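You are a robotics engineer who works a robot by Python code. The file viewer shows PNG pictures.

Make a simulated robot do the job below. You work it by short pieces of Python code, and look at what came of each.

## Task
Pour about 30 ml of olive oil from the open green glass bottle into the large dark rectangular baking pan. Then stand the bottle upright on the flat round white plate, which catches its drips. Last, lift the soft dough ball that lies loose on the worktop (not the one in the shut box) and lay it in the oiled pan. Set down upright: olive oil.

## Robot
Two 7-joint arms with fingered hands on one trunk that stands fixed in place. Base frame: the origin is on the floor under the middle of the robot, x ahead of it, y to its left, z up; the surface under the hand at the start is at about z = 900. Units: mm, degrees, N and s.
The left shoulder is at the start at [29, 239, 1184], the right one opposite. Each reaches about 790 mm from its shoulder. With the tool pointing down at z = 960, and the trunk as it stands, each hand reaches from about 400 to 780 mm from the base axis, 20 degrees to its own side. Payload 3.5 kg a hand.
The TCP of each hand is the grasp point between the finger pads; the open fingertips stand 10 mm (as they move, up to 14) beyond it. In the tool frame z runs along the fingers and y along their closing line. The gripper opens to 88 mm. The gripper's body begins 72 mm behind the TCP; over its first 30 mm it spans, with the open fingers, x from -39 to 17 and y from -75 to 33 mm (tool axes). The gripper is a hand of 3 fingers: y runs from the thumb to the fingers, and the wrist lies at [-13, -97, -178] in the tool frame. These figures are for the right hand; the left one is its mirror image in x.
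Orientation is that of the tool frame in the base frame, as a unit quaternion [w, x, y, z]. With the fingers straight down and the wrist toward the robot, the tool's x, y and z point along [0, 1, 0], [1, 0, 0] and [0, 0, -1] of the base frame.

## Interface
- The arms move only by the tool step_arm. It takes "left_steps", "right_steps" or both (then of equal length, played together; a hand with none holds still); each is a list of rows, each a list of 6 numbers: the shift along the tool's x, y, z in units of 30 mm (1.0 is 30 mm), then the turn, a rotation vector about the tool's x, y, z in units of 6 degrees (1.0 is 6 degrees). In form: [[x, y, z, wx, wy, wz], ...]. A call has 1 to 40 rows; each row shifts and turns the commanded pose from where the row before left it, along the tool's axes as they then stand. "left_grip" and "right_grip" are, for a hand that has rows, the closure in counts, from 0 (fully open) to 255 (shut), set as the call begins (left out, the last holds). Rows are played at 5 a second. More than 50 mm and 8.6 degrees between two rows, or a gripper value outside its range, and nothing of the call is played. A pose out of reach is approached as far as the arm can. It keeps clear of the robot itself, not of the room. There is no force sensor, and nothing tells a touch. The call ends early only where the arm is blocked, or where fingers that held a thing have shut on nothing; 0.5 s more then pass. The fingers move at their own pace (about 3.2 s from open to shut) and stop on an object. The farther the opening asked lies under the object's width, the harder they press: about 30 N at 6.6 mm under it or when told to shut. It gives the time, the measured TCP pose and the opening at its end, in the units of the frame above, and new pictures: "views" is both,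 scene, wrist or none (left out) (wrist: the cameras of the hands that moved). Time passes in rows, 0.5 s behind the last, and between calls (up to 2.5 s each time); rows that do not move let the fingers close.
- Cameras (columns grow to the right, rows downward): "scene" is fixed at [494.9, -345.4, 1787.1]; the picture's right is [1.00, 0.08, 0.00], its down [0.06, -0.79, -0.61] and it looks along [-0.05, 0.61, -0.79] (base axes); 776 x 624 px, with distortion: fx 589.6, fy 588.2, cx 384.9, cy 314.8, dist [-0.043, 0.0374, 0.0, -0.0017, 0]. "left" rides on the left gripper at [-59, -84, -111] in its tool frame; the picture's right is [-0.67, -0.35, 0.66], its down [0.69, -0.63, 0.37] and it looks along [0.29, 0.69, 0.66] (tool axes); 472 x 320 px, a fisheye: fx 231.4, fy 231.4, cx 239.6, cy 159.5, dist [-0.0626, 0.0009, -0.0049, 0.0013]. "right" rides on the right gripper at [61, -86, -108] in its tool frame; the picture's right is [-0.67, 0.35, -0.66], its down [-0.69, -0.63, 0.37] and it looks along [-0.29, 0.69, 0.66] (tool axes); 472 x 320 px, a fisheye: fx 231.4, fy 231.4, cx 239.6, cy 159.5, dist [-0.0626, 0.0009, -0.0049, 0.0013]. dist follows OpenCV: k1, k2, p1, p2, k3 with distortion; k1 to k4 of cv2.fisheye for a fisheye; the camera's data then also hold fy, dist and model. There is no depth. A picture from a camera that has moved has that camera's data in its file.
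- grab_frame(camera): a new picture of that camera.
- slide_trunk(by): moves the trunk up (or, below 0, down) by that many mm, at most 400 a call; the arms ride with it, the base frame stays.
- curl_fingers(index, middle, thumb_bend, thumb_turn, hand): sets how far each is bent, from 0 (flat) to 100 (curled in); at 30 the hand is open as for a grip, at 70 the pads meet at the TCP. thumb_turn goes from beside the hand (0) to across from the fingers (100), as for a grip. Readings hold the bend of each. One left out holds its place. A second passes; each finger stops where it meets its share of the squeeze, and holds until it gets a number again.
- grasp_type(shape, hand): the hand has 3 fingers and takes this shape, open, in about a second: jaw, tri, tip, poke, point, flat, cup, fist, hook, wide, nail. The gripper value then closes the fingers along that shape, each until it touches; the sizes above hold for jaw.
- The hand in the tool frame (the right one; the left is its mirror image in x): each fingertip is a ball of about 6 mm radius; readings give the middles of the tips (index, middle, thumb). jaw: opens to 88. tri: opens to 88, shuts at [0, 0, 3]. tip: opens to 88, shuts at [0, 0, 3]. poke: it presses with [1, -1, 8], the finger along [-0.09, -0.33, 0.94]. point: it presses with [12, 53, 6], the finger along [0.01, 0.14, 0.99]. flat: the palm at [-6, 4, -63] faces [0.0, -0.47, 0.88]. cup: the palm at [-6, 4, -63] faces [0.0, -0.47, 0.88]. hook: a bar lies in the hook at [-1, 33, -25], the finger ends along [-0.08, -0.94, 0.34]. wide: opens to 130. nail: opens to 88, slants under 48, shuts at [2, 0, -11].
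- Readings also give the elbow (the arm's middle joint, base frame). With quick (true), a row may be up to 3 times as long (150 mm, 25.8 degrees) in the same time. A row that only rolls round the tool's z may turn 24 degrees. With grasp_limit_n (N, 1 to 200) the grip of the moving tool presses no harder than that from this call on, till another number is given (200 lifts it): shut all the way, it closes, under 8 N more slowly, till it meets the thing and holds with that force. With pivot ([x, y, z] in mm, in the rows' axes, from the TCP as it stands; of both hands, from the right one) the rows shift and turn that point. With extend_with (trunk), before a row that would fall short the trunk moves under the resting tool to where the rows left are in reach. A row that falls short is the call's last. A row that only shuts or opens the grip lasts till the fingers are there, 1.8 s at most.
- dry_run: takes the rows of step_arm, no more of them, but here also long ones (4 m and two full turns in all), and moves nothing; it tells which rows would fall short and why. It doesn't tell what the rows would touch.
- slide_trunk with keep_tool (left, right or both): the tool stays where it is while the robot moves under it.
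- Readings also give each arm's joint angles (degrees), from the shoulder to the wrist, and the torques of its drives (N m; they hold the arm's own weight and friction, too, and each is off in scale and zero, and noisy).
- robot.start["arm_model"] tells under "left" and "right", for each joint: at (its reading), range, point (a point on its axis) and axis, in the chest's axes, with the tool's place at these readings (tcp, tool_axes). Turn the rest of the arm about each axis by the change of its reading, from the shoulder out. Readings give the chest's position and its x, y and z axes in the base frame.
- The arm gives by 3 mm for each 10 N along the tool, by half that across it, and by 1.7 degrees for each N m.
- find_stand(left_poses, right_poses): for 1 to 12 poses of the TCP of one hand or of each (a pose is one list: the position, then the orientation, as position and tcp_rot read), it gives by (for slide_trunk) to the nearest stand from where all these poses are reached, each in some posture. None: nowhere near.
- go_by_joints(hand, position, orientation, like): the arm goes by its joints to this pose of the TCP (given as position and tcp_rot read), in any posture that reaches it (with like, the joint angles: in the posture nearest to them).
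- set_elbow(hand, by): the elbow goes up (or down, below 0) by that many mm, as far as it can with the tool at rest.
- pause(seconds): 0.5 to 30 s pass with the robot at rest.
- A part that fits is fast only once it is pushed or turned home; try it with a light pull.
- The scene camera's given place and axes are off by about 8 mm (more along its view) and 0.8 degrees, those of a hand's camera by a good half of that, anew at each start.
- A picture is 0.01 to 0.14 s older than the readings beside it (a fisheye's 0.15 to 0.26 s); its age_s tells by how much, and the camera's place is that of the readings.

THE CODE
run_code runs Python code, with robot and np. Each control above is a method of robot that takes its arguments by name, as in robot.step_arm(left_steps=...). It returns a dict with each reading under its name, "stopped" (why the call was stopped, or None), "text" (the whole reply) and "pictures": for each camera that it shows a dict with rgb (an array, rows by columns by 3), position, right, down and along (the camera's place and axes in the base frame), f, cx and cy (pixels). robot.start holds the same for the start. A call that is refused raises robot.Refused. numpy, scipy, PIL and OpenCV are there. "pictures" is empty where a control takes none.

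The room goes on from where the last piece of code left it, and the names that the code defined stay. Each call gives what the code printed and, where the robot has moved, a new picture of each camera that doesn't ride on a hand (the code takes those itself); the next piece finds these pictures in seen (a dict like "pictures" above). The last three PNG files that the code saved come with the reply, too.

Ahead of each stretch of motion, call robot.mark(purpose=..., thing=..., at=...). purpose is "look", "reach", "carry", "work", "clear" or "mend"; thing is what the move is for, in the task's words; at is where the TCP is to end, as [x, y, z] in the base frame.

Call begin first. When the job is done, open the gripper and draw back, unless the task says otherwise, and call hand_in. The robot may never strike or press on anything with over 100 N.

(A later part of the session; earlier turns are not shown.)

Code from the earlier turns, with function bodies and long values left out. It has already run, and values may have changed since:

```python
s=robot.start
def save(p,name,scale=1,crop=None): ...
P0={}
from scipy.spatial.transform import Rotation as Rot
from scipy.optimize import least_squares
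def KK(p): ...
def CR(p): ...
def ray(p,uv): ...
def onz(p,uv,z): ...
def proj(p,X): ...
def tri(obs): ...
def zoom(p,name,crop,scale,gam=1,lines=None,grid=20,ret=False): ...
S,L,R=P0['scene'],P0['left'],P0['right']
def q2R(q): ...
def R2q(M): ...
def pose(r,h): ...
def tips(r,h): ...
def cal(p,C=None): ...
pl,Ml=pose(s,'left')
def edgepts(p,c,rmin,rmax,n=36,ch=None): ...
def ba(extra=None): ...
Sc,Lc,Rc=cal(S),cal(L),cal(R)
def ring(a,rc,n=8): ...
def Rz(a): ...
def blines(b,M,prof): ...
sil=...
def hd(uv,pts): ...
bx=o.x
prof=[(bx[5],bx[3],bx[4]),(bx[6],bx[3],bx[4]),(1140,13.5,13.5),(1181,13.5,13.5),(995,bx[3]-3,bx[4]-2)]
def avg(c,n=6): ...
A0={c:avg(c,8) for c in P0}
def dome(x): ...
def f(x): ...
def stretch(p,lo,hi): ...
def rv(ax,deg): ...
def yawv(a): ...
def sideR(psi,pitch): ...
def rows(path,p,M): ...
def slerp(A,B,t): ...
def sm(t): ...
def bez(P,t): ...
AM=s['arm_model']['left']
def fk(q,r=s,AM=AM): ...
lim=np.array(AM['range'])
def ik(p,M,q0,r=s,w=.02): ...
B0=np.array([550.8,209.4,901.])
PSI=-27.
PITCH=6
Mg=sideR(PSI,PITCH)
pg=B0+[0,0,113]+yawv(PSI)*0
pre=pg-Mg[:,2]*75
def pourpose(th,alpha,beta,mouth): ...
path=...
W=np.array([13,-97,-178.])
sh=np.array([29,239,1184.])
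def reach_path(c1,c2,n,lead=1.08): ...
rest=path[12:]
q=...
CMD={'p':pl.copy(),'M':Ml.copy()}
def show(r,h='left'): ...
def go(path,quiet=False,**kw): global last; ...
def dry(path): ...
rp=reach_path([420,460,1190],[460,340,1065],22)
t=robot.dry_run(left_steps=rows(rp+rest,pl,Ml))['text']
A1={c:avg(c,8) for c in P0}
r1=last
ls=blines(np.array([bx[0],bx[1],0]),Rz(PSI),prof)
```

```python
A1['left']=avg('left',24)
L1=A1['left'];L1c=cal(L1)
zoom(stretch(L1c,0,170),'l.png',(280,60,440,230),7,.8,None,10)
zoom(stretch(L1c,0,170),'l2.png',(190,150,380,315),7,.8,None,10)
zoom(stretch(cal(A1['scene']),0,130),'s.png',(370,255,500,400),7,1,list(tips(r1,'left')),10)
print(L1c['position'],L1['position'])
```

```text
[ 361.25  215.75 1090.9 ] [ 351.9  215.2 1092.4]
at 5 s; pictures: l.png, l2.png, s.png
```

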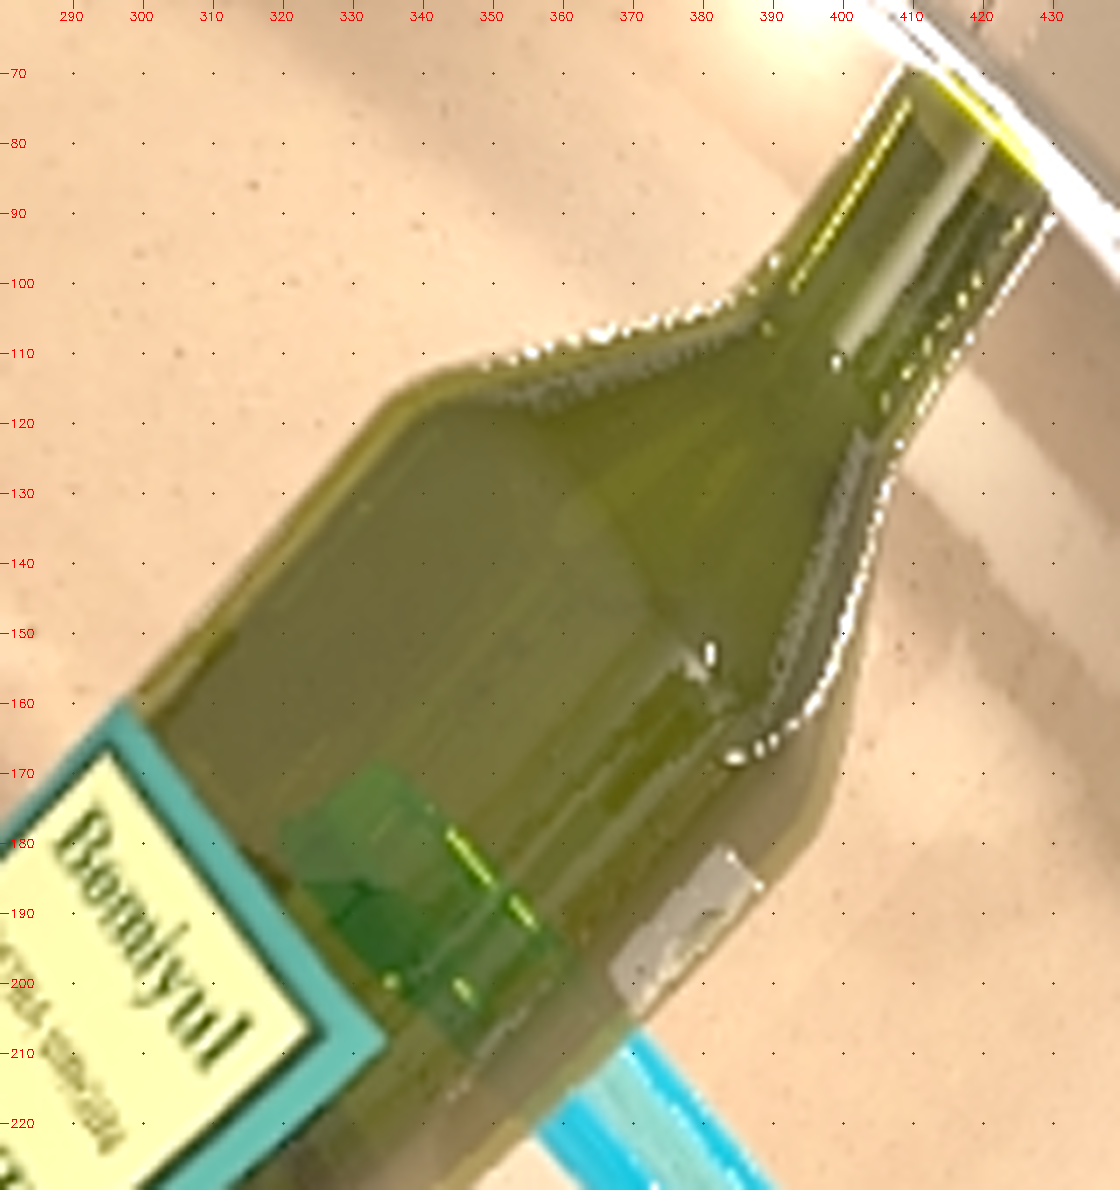

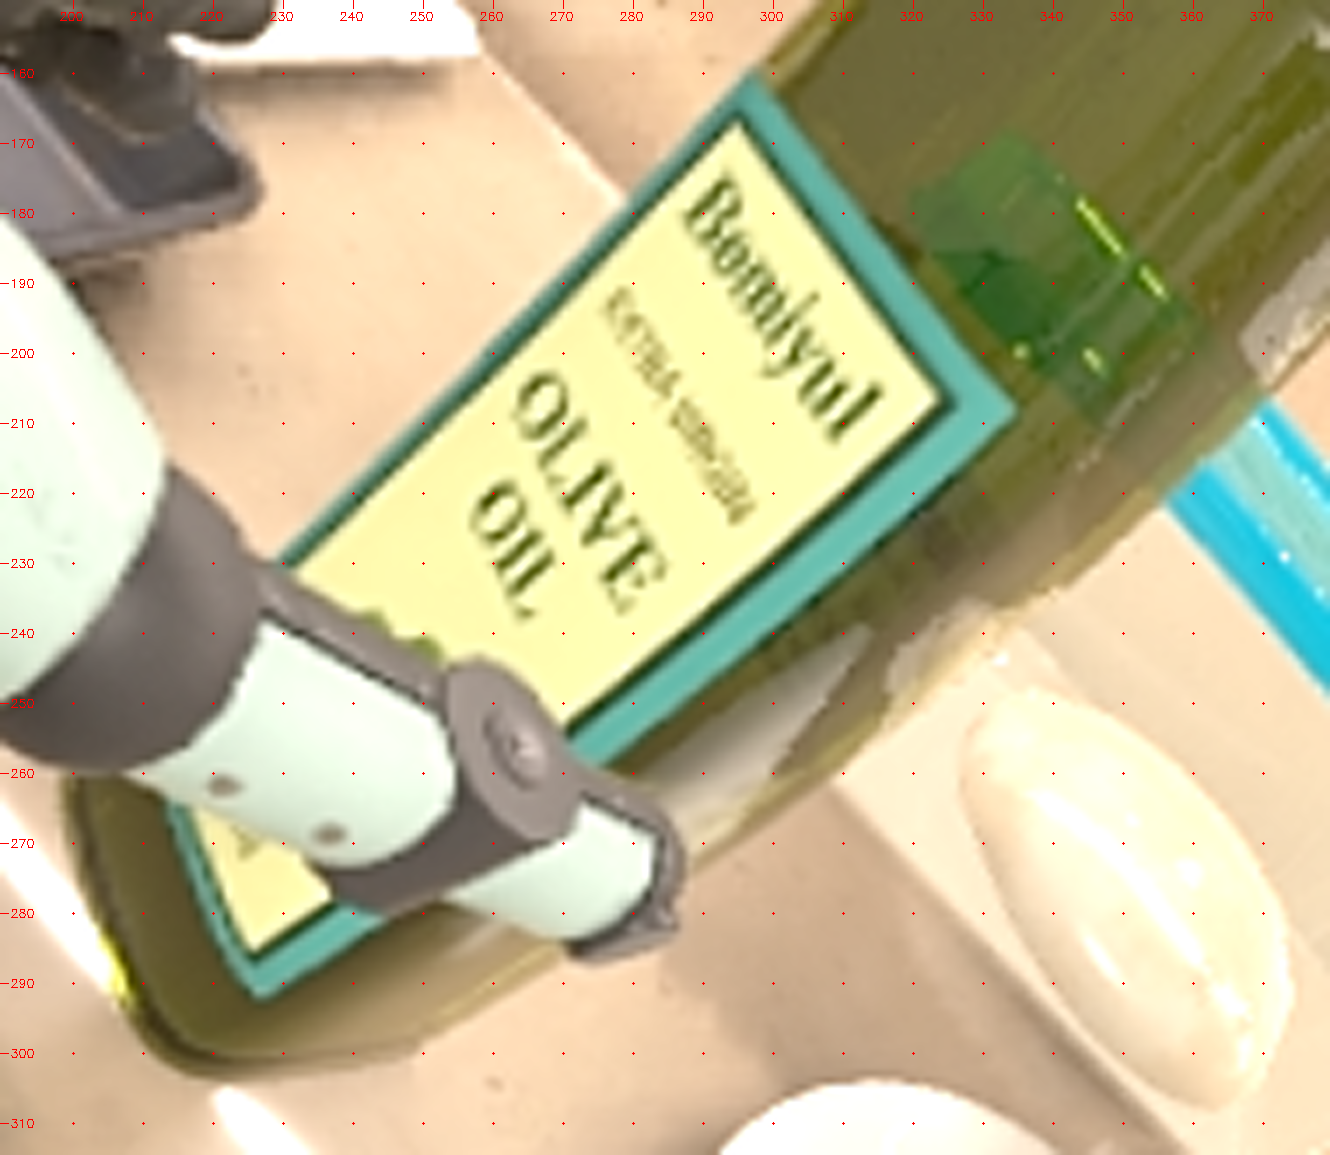

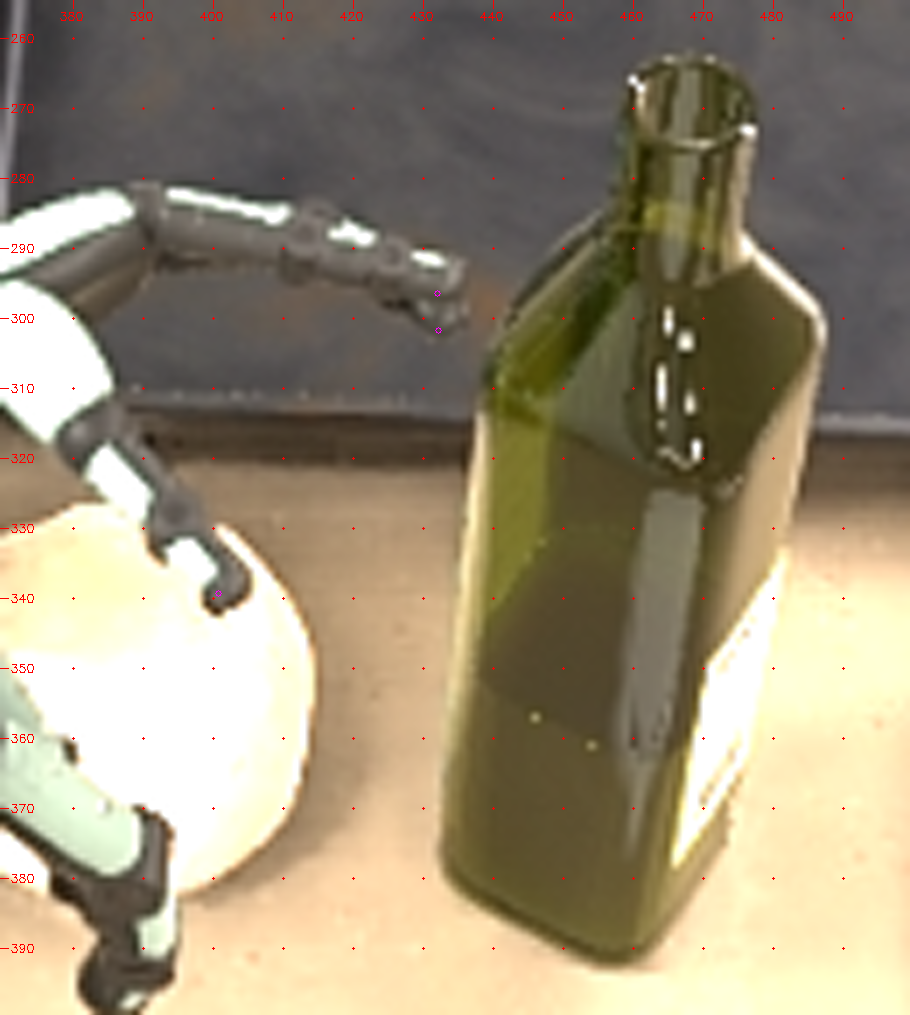

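```python
def sring(a,n,N=64):
    t=np.linspace(0,2*np.pi,N+1);r=a/(np.abs(np.cos(t))**n+np.abs(np.sin(t))**n)**(1/n);return np.c_[r*np.cos(t),r*np.sin(t)]
sil1=[(333,117.5),(320,133.2),(308,147.5),(299,157.5),(395,180),(383,193.3),(370.5,206.3),(356,220.7),(340,235),(320,251.3),(300,266),(270,286.5),(254,296),(198,263),(201,279),(207.5,294),(214,301),(222,303.5),(235,303),(246,300.2)]
silall=[(S,sil[0][1]),(L,sil[1][1]),(R,sil[2][1]),(L1,sil1)]
labobs=[(L1,(-1,1,1),(296.5,159)),(L1,(-1,-1,1),(335,208.3)),(L1,(-1,-1,0),(226.8,292.3)),(L,(-1,-1,1),(338.8,56.8)),(R,(-1,-1,1),(105.3,72.3)),(L,(-1,-1,0),(357.7,93.3)),(R,(-1,-1,0),(90.8,116.5)),(L,(-1,1,1),(317,67)),(L,(-1,1,0),(339.5,102)),(R,(-1,1,1),(100,52)),(S,(1,1,1),(481.5,333.3)),(S,(1,-1,1),(470.3,349)),(S,(1,-1,0),(465,380))]
for kind in ('super','round'):
    def f(x):
        cams={id(p):cal(cal(p),{p['cam']:np.r_[x[12+3*i:15+3*i],0,0,0]}) for i,(p,_) in enumerate(silall)}
        b=np.array([x[0],x[1],0]);M=Rz(x[2]);rg=sring(x[3],x[4]) if kind=='super' else ring(x[3],x[4])
        X=np.vstack([np.c_[rg,np.full(len(rg),z)] for z in (x[5],1104)])@M.T+b
        r=[hd(proj(cams[id(p)],X),pts) for p,pts in silall]
        for p,k,uv in labobs: r.append(proj(cams[id(p)],b+M@[k[0]*x[7],k[1]*x[8],x[9+k[2]]])-uv)
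        for p,uv in [(S,(468,269)),(L,(292,9.5)),(L1,(419.3,79.5))]: r.append(proj(cams[id(p)],b+[0,0,x[6]])-uv)
        return np.r_[np.concatenate(r),x[12:]/1.5,x[11]]
    o=least_squares(f,np.r_[550,209,-27,30,5 if kind=='super' else 14,904,1181,30.5,24,930,1056,0,np.zeros(12)],loss='soft_l1');print(kind,o.x,o.cost);print(o.fun)
    if kind=='super': bx2=o.x
```

```text
super [ 549.31  208.82  -27.71   31.22    4.36  910.33 1182.2    29.73   25.07  936.26 1057.62    0.     -1.49   -1.19    0.09    0.03   -0.07   -0.12    0.43
    0.78   -0.27    1.83   -0.65    2.03] 70.39674209468645
[ -0.5    0.09   0.32   0.19  -0.14  -0.37  -0.25  -0.1    0.48   0.57  -0.17  -0.07   0.23  -0.32  -0.12  -1.04  -1.47  -1.03  -0.44   0.55   0.67   0.03
  -0.89  -0.58  -0.22  -0.09  -0.44  -0.88   1.43   1.22   0.37  -0.61  -1.06  -0.81  -0.12   0.13   0.04  -0.06  -1.31  -1.4   -1.45  -0.11   1.56   0.14
  -1.05  -1.43  -2.04   0.68   2.85   4.84   5.81   5.8    4.54   1.46  -1.29   1.17   1.9    0.83  -0.6   -1.63  -1.24  -2.06   1.09   0.69  -0.4    0.16
   0.16   0.21   0.29   0.51  -1.81   0.19  -0.04  -0.1   -1.13  -0.92   0.74   0.38  -0.03  -0.97  -0.38  -2.35   3.34 -12.43  -0.33  -5.67  -2.29   5.
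   0.07   0.61   0.1   -0.32   1.52   0.32  -0.99  -0.79   0.06   0.02  -0.05  -0.08   0.29   0.52  -0.18   1.22  -0.44   1.35   0.  ]
round [ 549.34  208.85  -27.29   31.33   16.77  910.72 1182.11   29.73   24.96  936.23 1057.64    0.     -1.4    -1.19    0.07    0.05   -0.07   -0.16    0.33
    0.75   -0.29    1.95   -0.59    2.08] 69.55251029094218
[ -0.51   0.03   0.33   0.26  -0.07  -0.37  -0.24  -0.18   0.43   0.52  -0.11  -0.1    0.2   -0.35  -0.25  -1.21  -1.63  -1.18  -0.58   0.66   0.72   0.03
  -0.75  -0.66  -0.32  -0.22  -0.6   -0.97   1.38   1.19   0.38  -0.59  -0.97  -0.61  -0.18   0.14   0.04   0.03  -1.23  -1.35  -1.42  -0.1    1.62   0.2
  -0.98  -1.37  -2.17   0.56   2.74   4.75   5.73   5.74   4.5    1.45  -1.29   0.99   2.01   0.75  -0.32  -1.69  -1.1   -2.15   1.04   0.75  -0.33   0.19
   0.19   0.25   0.27   0.44  -1.63   0.22  -0.05  -0.16  -0.99  -0.88   0.87   0.37   0.08  -0.95  -0.41  -2.23   3.22 -12.55  -0.17  -5.79  -2.15   4.9
   0.02   0.64   0.09  -0.26   1.39   0.26  -0.93  -0.79   0.05   0.03  -0.05  -0.1    0.22   0.5   -0.19   1.3   -0.4    1.39   0.  ]
at 5 s; pictures: none, as the robot has not moved
```

```python
def hd3(p,X,pts):
    c=X.mean(0)-p['position'];c/=np.linalg.norm(c);e1=np.cross(c,[.1,.2,1]);e1/=np.linalg.norm(e1);e2=np.cross(c,e1);E=np.c_[e1,e2]
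    D=X-p['position'];d=np.atleast_2d(ray(p,pts))
    return hd((D@E)/(D@c)[:,None],(d@E)/(d@c)[:,None])*p['f']*(d@c)
labobs=labobs[:10]
for kind in ('round','super'):
    def f(x):
        cams={id(p):cal(cal(p),{p['cam']:np.r_[x[12+3*i:15+3*i],0,0,0]}) for i,(p,_) in enumerate(silall)}
        b=np.array([x[0],x[1],0]);M=Rz(x[2]);rg=sring(x[3],x[4]) if kind=='super' else ring(x[3],x[4])
        X=np.vstack([np.c_[rg*k,np.full(len(rg),z)] for z,k in ((x[5],x[11]),(x[5]+10,1),(1104,1))])@M.T+b
        r=[hd3(cams[id(p)],X,pts) for p,pts in silall]
        for p,k,uv in labobs: r.append(proj(cams[id(p)],b+M@[k[0]*x[7],k[1]*x[8],x[9+k[2]]])-uv)
        for p,uv in [(S,(468,269)),(L,(292,9.5)),(L1,(419.3,79.5))]: r.append(proj(cams[id(p)],b+[0,0,x[6]])-uv)
        return np.r_[np.concatenate(r),x[12:]/1.5]
    o=least_squares(f,np.r_[550,209,-27,30,5 if kind=='super' else 14,904,1181,30.5,24,930,1056,.9,np.zeros(12)],loss='soft_l1');print(kind,o.x,o.cost);print(o.fun)
    bx2=o.x
# shoulder outline -> height / radius in the close view
b=np.array([bx2[0],bx2[1],0]);L1d=cal(L1c,{'left':np.r_[bx2[21:24],0,0,0]})
for uv in [(333,117.5),(338,113.8),(345,111.3),(360,108),(375,104.3),(383,101.5),(388,96.5),(398,83),(408.5,68),(395,180),(398.5,173),(401,163),(404,146),(406.5,131),(409,123),(420,107),(431,91),(320,133.2),(323.3,135.7),(383,193.3),(380.7,191)]:
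    d=ray(L1d,uv);o_=L1d['position']-b;t=-(o_[:2]@d[:2])/(d[:2]@d[:2]);X=o_+t*d;print(uv,round(np.linalg.norm(X[:2]),1),round(X[2],1))
```

```text
round [ 550.68  209.69  -26.76   30.7    15.04  905.15 1181.28   28.31   25.71  931.91 1056.24    0.98   -0.32   -0.38    0.2    -0.26    0.59   -0.03   -0.06
    0.72   -0.54    1.59    0.46    1.38] 8.929122010230177
[ 0.09  0.08  0.23  0.23 -0.24 -0.37  0.21  0.4   0.65  0.76  0.02  0.23  0.55  0.   -0.4  -0.9  -0.87 -0.41 -0.55  0.18  0.19 -0.42 -0.65 -0.24 -0.54 -0.46
 -0.31 -0.86  0.39 -0.12 -0.27 -0.28 -0.53 -0.6  -0.42  0.07  0.05  0.19 -0.3  -0.02 -0.71 -0.28  0.68  0.4   0.01  0.07  0.12  0.06  0.05  0.3   0.23  0.03
 -0.33 -0.1  -0.28  0.07  1.15  0.05 -0.44 -0.47  0.91  0.17  0.27 -0.04 -0.5  -0.12 -0.12  0.16  0.11 -0.03 -0.15  0.52  0.09 -0.04 -0.   -0.06  0.28  0.29
 -0.09 -0.52  0.59 -2.44  0.17  0.05 -0.22 -0.04 -0.52 -0.2  -0.22 -0.25  0.13 -0.17  0.39 -0.02 -0.04  0.48 -0.36  1.06  0.3   0.92]
super [ 550.7   209.67  -26.93   30.9     4.52  904.57 1181.28   28.32   25.73  931.95 1056.22    0.97   -0.39   -0.38    0.21   -0.26    0.57   -0.03    0.01
    0.72   -0.53    1.53    0.41    1.47] 8.775420853390322
[ 0.03  0.14  0.17  0.13 -0.21 -0.27  0.18  0.49  0.66  0.78  0.01  0.25  0.57  0.02 -0.48 -0.8  -0.78 -0.32 -0.46  0.12  0.1  -0.4  -0.52 -0.27 -0.57 -0.49
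 -0.35 -0.86  0.39 -0.12 -0.27 -0.26 -0.57 -0.6  -0.37 -0.01  0.15  0.12 -0.38 -0.11 -0.8  -0.32  0.63  0.35 -0.03  0.02  0.13  0.07  0.06  0.32  0.24  0.04
 -0.31 -0.09 -0.28  0.25  0.96  0.06 -0.79 -0.31  0.77  0.43  0.36 -0.01 -0.47 -0.09 -0.11  0.19  0.1   0.02 -0.24  0.52  0.08 -0.01 -0.07 -0.08  0.23  0.3
 -0.14 -0.53  0.59 -2.46  0.23  0.07 -0.22 -0.04 -0.39 -0.14 -0.26 -0.26  0.14 -0.17  0.38 -0.02  0.01  0.48 -0.35  1.02  0.27  0.98]
(333, 117.5) 37.6 1099.5
(338, 113.8) 36.4 1104.6
(345, 111.3) 33.4 1110.1
(360, 108) 25.8 1121.0
(375, 104.3) 18.2 1132.6
(383, 101.5) 14.4 1139.6
(388, 96.5) 13.5 1146.2
(398, 83) 13.3 1162.6
(408.5, 68) 13.1 1182.2
(395, 180) 34.1 1100.2
(398.5, 173) 32.5 1106.1
(401, 163) 28.8 1113.1
(404, 146) 22.0 1124.9
(406.5, 131) 16.1 1135.7
(409, 123) 13.8 1142.5
(420, 107) 13.8 1160.9
(431, 91) 14.6 1181.2
(320, 133.2) 37.4 1083.0
(323.3, 135.7) 34.1 1083.3
(383, 193.3) 34.1 1086.0
(380.7, 191) 31.3 1085.8
at 5 s; pictures: none, as the robot has not moved
```

```python
def line(p1,M1,n,ease=sm):
    p0,M0=CMD['p'].copy(),CMD['M'].copy()
    return [(p0+(np.array(p1)-p0)*ease(t),slerp(M0,M1,ease(t))) for t in np.linspace(0,1,n+1)[1:]]
pg=np.array([550.7,209.7,1014.])-Mg[:,2]*1.0
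robot.mark(purpose='reach',thing='olive oil bottle',at=[float(v) for v in pg])
go(line(pg,Mg,6))
go([(pg,Mg)],left_grip=255)
A2={c:avg(c,16) for c in P0};r2=last
zoom(cal(A2['left']),'l.png',(0,0,472,320),3,.6)
zoom(cal(A2['right']),'r.png',(0,0,180,180),6,.7)
zoom(stretch(cal(A2['scene']),0,160),'s.png',(350,255,520,400),6,1,None,10)
```

```text
t 7.1 stopped None pos [548.4, 209.8, 1014.7] w 87.6 bend [30.0, 30.0, 30.0, 97.0] 
 tips [[-4.8, 48.8, 1.3], [9.8, 49.9, 3.3], [0.1, -50.7, 0.0]] 
 q [13.2, 16.5, -14.0, 121.4, -14.5, -60.8, 144.4] tq [10.69, 3.42, 3.39, 4.55, -0.26, 0.22, -0.03] elb [113.5, 312.5, 892.4] chest [4.0, 0.8, 1182.2]
 err [-1.41 -0.35  0.6 ] [0.2 0.2 0.2]
t 9.0 stopped None pos [548.2, 209.8, 1015.1] w 50.8 bend [43.0, 43.0, 51.0, 99.0] 
 tips [[-5.1, 35.4, 4.2], [8.8, 35.7, 2.5], [-0.7, -34.2, 2.7]] 
 q [13.3, 16.6, -14.0, 121.5, -14.4, -60.8, 144.3] tq [9.8, 2.99, 3.41, 4.04, -0.42, 0.11, 0.08] elb [113.5, 312.5, 892.4] chest [3.8, 0.6, 1182.2]
 err [-1.61 -0.35  1.  ] [0.24 0.03 0.12]
at 9 s; pictures: scene, l.png, r.png, s.png
```

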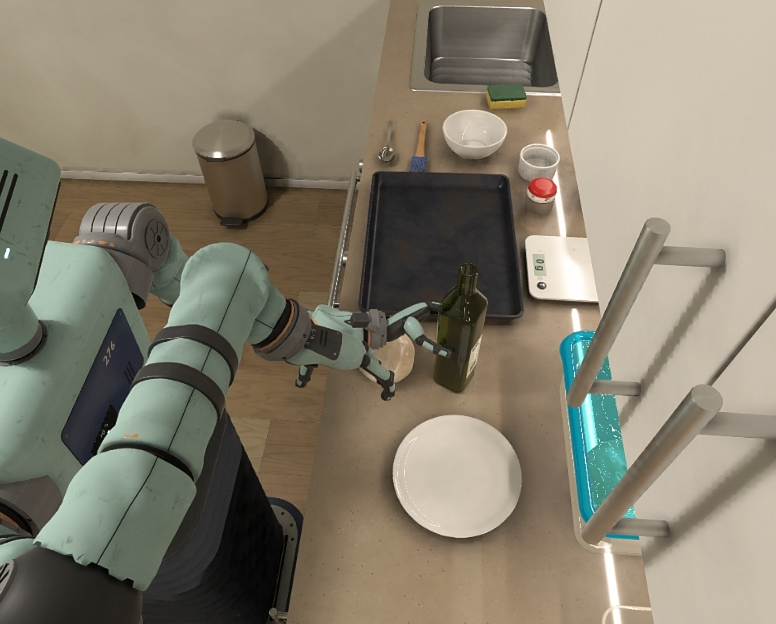

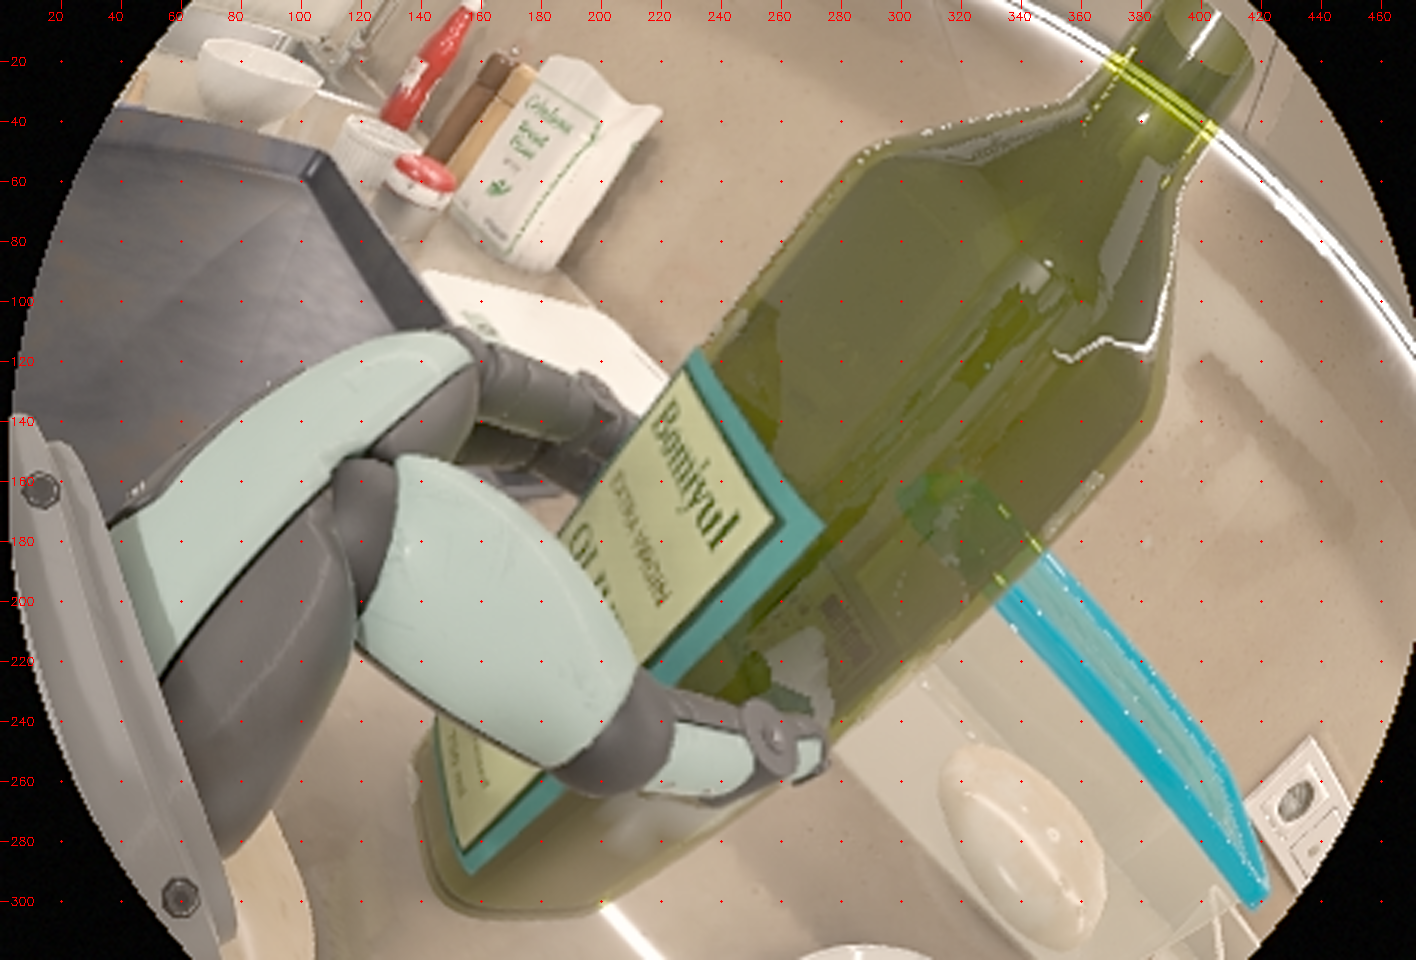

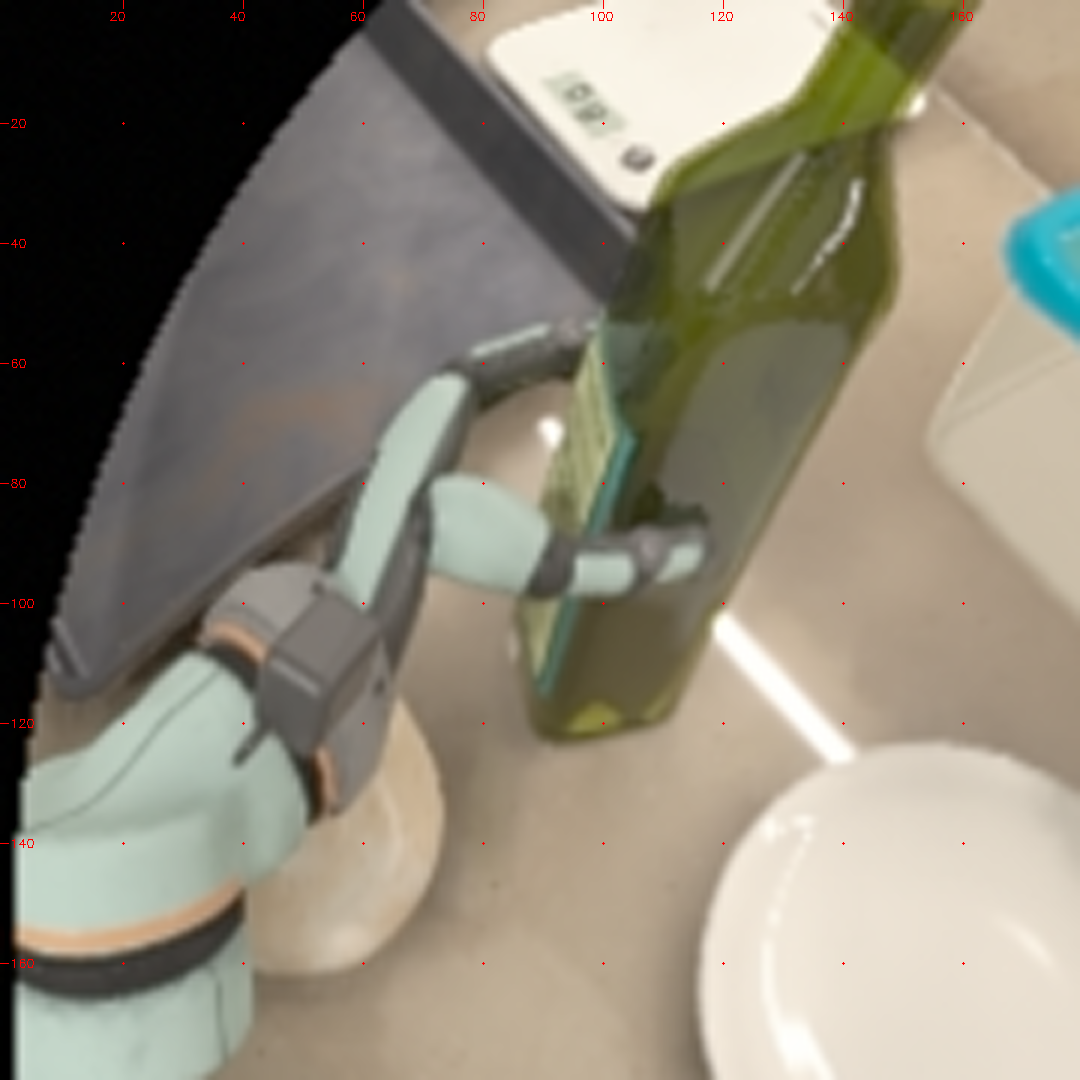

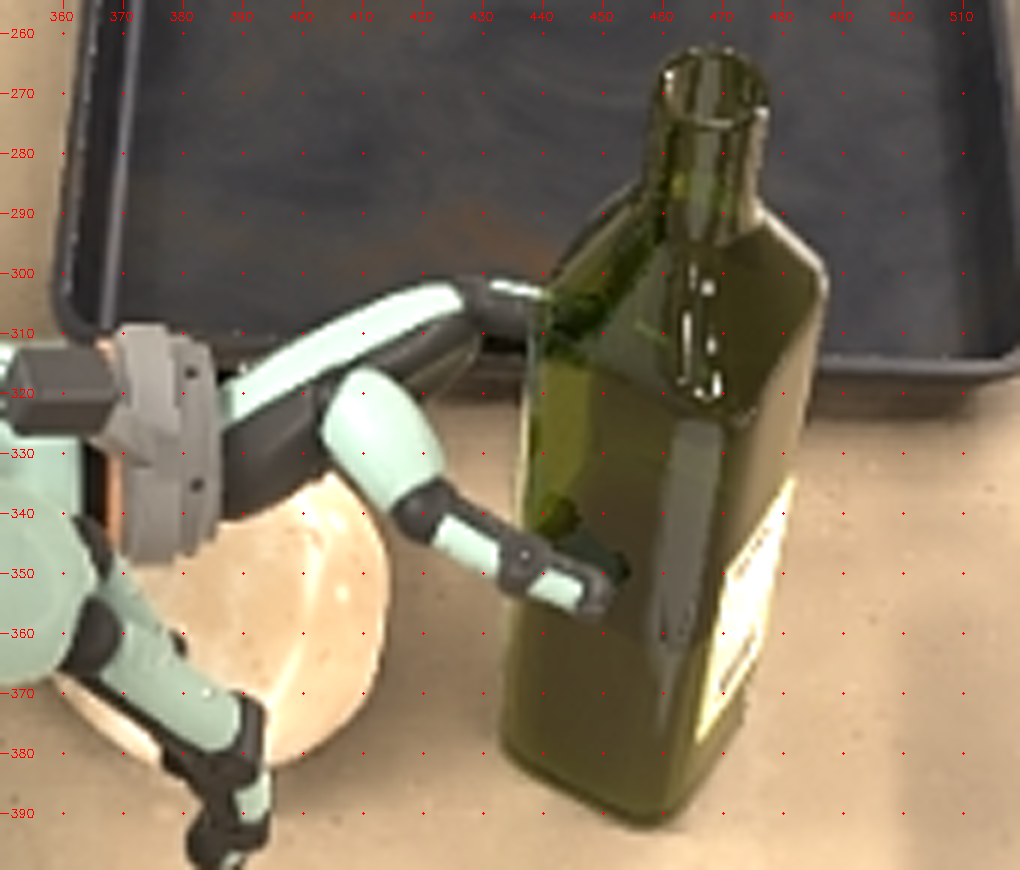

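```python
B0=np.array([550.7,209.7,901.]);MB0=Rz(-26.9)
PZ=np.array([6,199,204,209,220,232,239,245,280.3]);PA=np.array([27.8,27.8,26.8,24.6,19.6,14.1,11.4,10.8,10.8]);PN=np.array([4.5,4.5,4.4,4.1,3.3,2.5,2.1,2,2])
def interior(step=1.):
    rng=np.random.default_rng(0)
    g=np.stack(np.meshgrid(np.arange(-29,29,step),np.arange(-29,29,step),np.arange(5,281,step),indexing='ij'),-1).reshape(-1,3)
    g=g+rng.random(g.shape)*step
    a=np.interp(g[:,2],PZ,PA);n=np.interp(g[:,2],PZ,PN)
    return g[(np.abs(g[:,0]/a)**n+np.abs(g[:,1]/a)**n<=1)&(g[:,2]>PZ[0])&(g[:,2]<PZ[-1])]
G=interior();print('cap',len(G)/1000)
def lip(up): return PZ[-1]*up[2]-PA[-1]*np.hypot(up[0],up[1])
def vol(up,h): return (G@up<h).sum()/1000
def lev(up,V): return np.partition(G@up,int(V*1000))[int(V*1000)]
def upv(th,beta): return rv(yawv(beta),th).T@[0,0,1.]
for beta in (0,30,37,45):
    print(beta,[(th,round(vol(upv(th,beta),lip(upv(th,beta))))) for th in (80,84,86,87,88,89,90,91)])
# oil level from the scene picture
edge=[(446,357),(454.3,361),(447,332),(438.8,351.5),(440.5,341),(451,329.8),(456,331),(464,362.5)]
def f(x):
    X=np.c_[sring(x[1],4.5),np.full(65,x[0])]@MB0.T+B0
    return hd3(Sc,X,edge)
o=least_squares(f,[92,28]);print(o.x,o.fun,vol(np.array([0,0,1.]),o.x[0]))
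def surf(up,h,N=720):
    # outline of the oil surface in bottle frame
    zs=np.linspace(PZ[0],PZ[-1],400);left=[];right=[]
    if up[2]>.6:
        rg=sring(PA[0],PN[0]);return np.c_[rg,(h-rg@up[:2])/up[2]]
    for z in zs:
        rg=sring(np.interp(z,PZ,PA),np.interp(z,PZ,PN),N);v=rg@up[:2]+z*up[2]-h
        for i in np.nonzero(np.sign(v[:-1])!=np.sign(v[1:]))[0]:
            t=v[i]/(v[i]-v[i+1]);(left if v[i]<0 else right).append(np.r_[rg[i]*(1-t)+rg[i+1]*t,z])
    return np.array(left+right[::-1]+left[:1])
H0=o.x[0];V0=vol(np.array([0,0,1.]),H0)
ls=[surf(np.array([0,0,1.]),H0)@MB0.T+B0]+[np.c_[sring(a+2.9,n),np.full(65,z)]@MB0.T+B0 for z,a,n in zip(PZ,PA,PN)]
zoom(stretch(cal(A2['left']),0,170),'l.png',(130,0,430,320),4,.8,ls)
zoom(stretch(cal(A0['scene']),0,100),'s.png',(420,250,500,400),7,1,ls[:1],10)
zoom(stretch(cal(A2['left']),20,170),'l2.png',(150,200,320,315),7,.8,None,10)
```

```text
cap 638.393
0 [(80, 513), (84, 391), (86, 320), (87, 284), (88, 249), (89, 214), (90, 179), (91, 144)]
30 [(80, 516), (84, 397), (86, 321), (87, 281), (88, 242), (89, 203), (90, 166), (91, 131)]
37 [(80, 516), (84, 399), (86, 321), (87, 280), (88, 239), (89, 200), (90, 162), (91, 128)]
45 [(80, 517), (84, 400), (86, 322), (87, 280), (88, 238), (89, 198), (90, 161), (91, 127)]
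[93.03 27.65] [ 0.25  0.28  0.16 -0.65  0.06  0.24 -0.34  0.05] 252.925
at 9 s; pictures: l.png, s.png, l2.png
```

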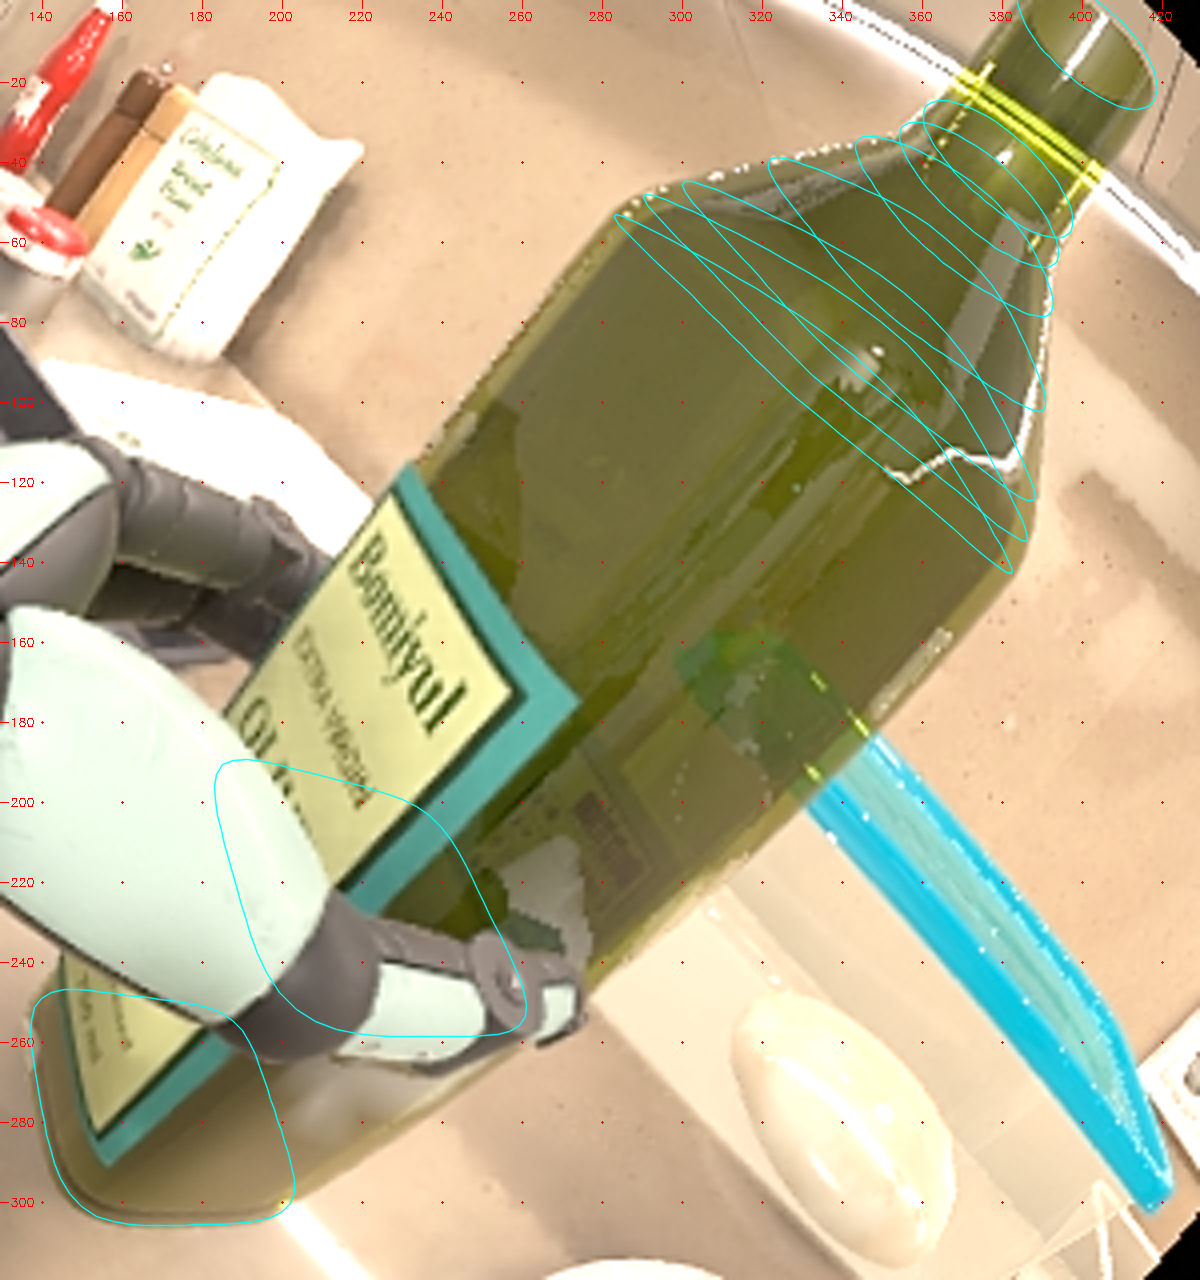

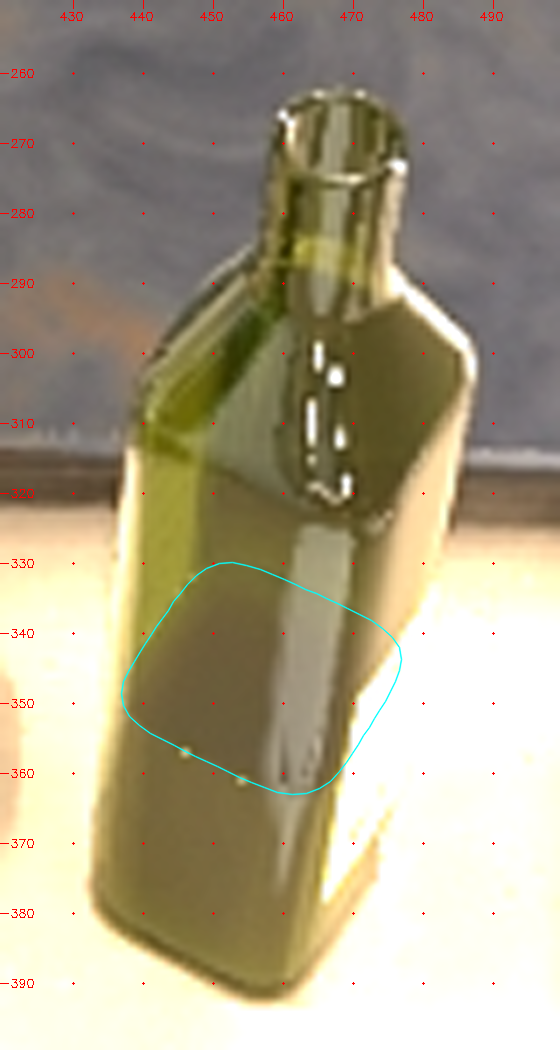

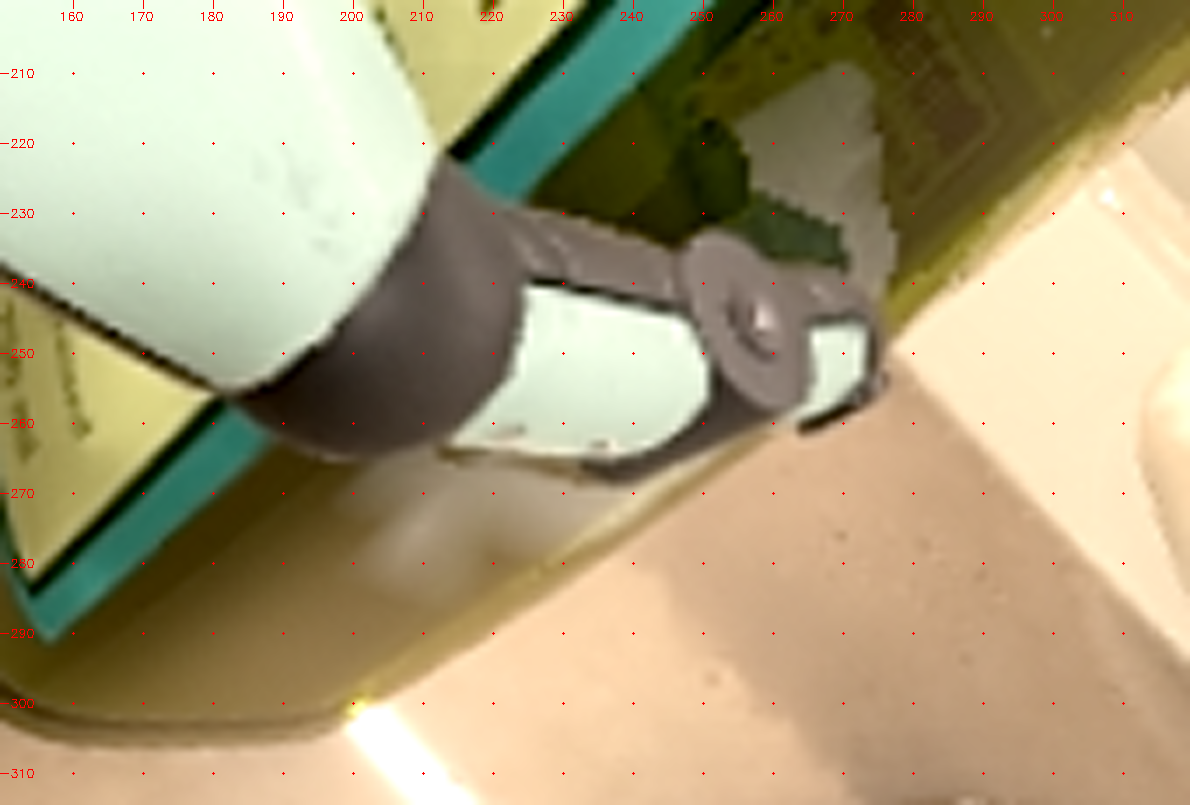

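```python
ALPHA=25.;BETA=37.;MOUTH=np.array([545.,465.])
# bottle frame in the (commanded) tool frame
bM=Mg.T@MB0;bp=Mg.T@(B0-pg)
def pp(th):
    Mb=rv(yawv(ALPHA),th)@Rz(ALPHA-BETA);m=np.r_[MOUTH,995+280*np.cos(np.radians(th))]
    b=m-Mb@[0,0,280.3];M=Mb@bM.T;return b-M@bp,M
robot.mark(purpose='carry',thing='olive oil bottle',at=[float(v) for v in pp(75)[0]])
go(line(pg+[0,12,55],Mg,6))
A3={c:avg(c,16) for c in P0};r3=last
def bpose(r):
    p,M=pose(r,'left');return p+M@bpm,M@bMm
p2,M2=pose(r2,'left');bMm=M2.T@MB0;bpm=M2.T@(B0-p2)
b,Mb=bpose(r3)
ls=[np.c_[sring(a+2.9,n),np.full(65,z)]@Mb.T+b for z,a,n in list(zip(PZ,PA,PN))[::4]]
zoom(stretch(cal(A3['left']),0,170),'l.png',(130,0,430,320),4,.8,ls)
zoom(stretch(cal(A3['scene']),0,130),'s.png',(400,220,520,400),6,1,None,10)
```

```text
t 10.5 stopped None pos [548.9, 221.9, 1069.7] w 49.0 bend [43.0, 43.0, 52.0, 100.0] 
 tips [[-4.1, 35.5, 4.1], [8.8, 35.7, 2.5], [0.7, -34.5, 3.7]] 
 q [18.4, 18.0, -9.7, 127.3, -2.1, -71.2, 139.7] tq [14.95, 4.35, 4.68, 6.75, -0.81, 1.16, 0.28] elb [140.9, 321.5, 902.5] chest [6.2, 0.4, 1182.1]
 err [-0.91 -0.25  0.6 ] [0.1  0.14 0.15]
at 10 s; pictures: scene, l.png, s.png
```

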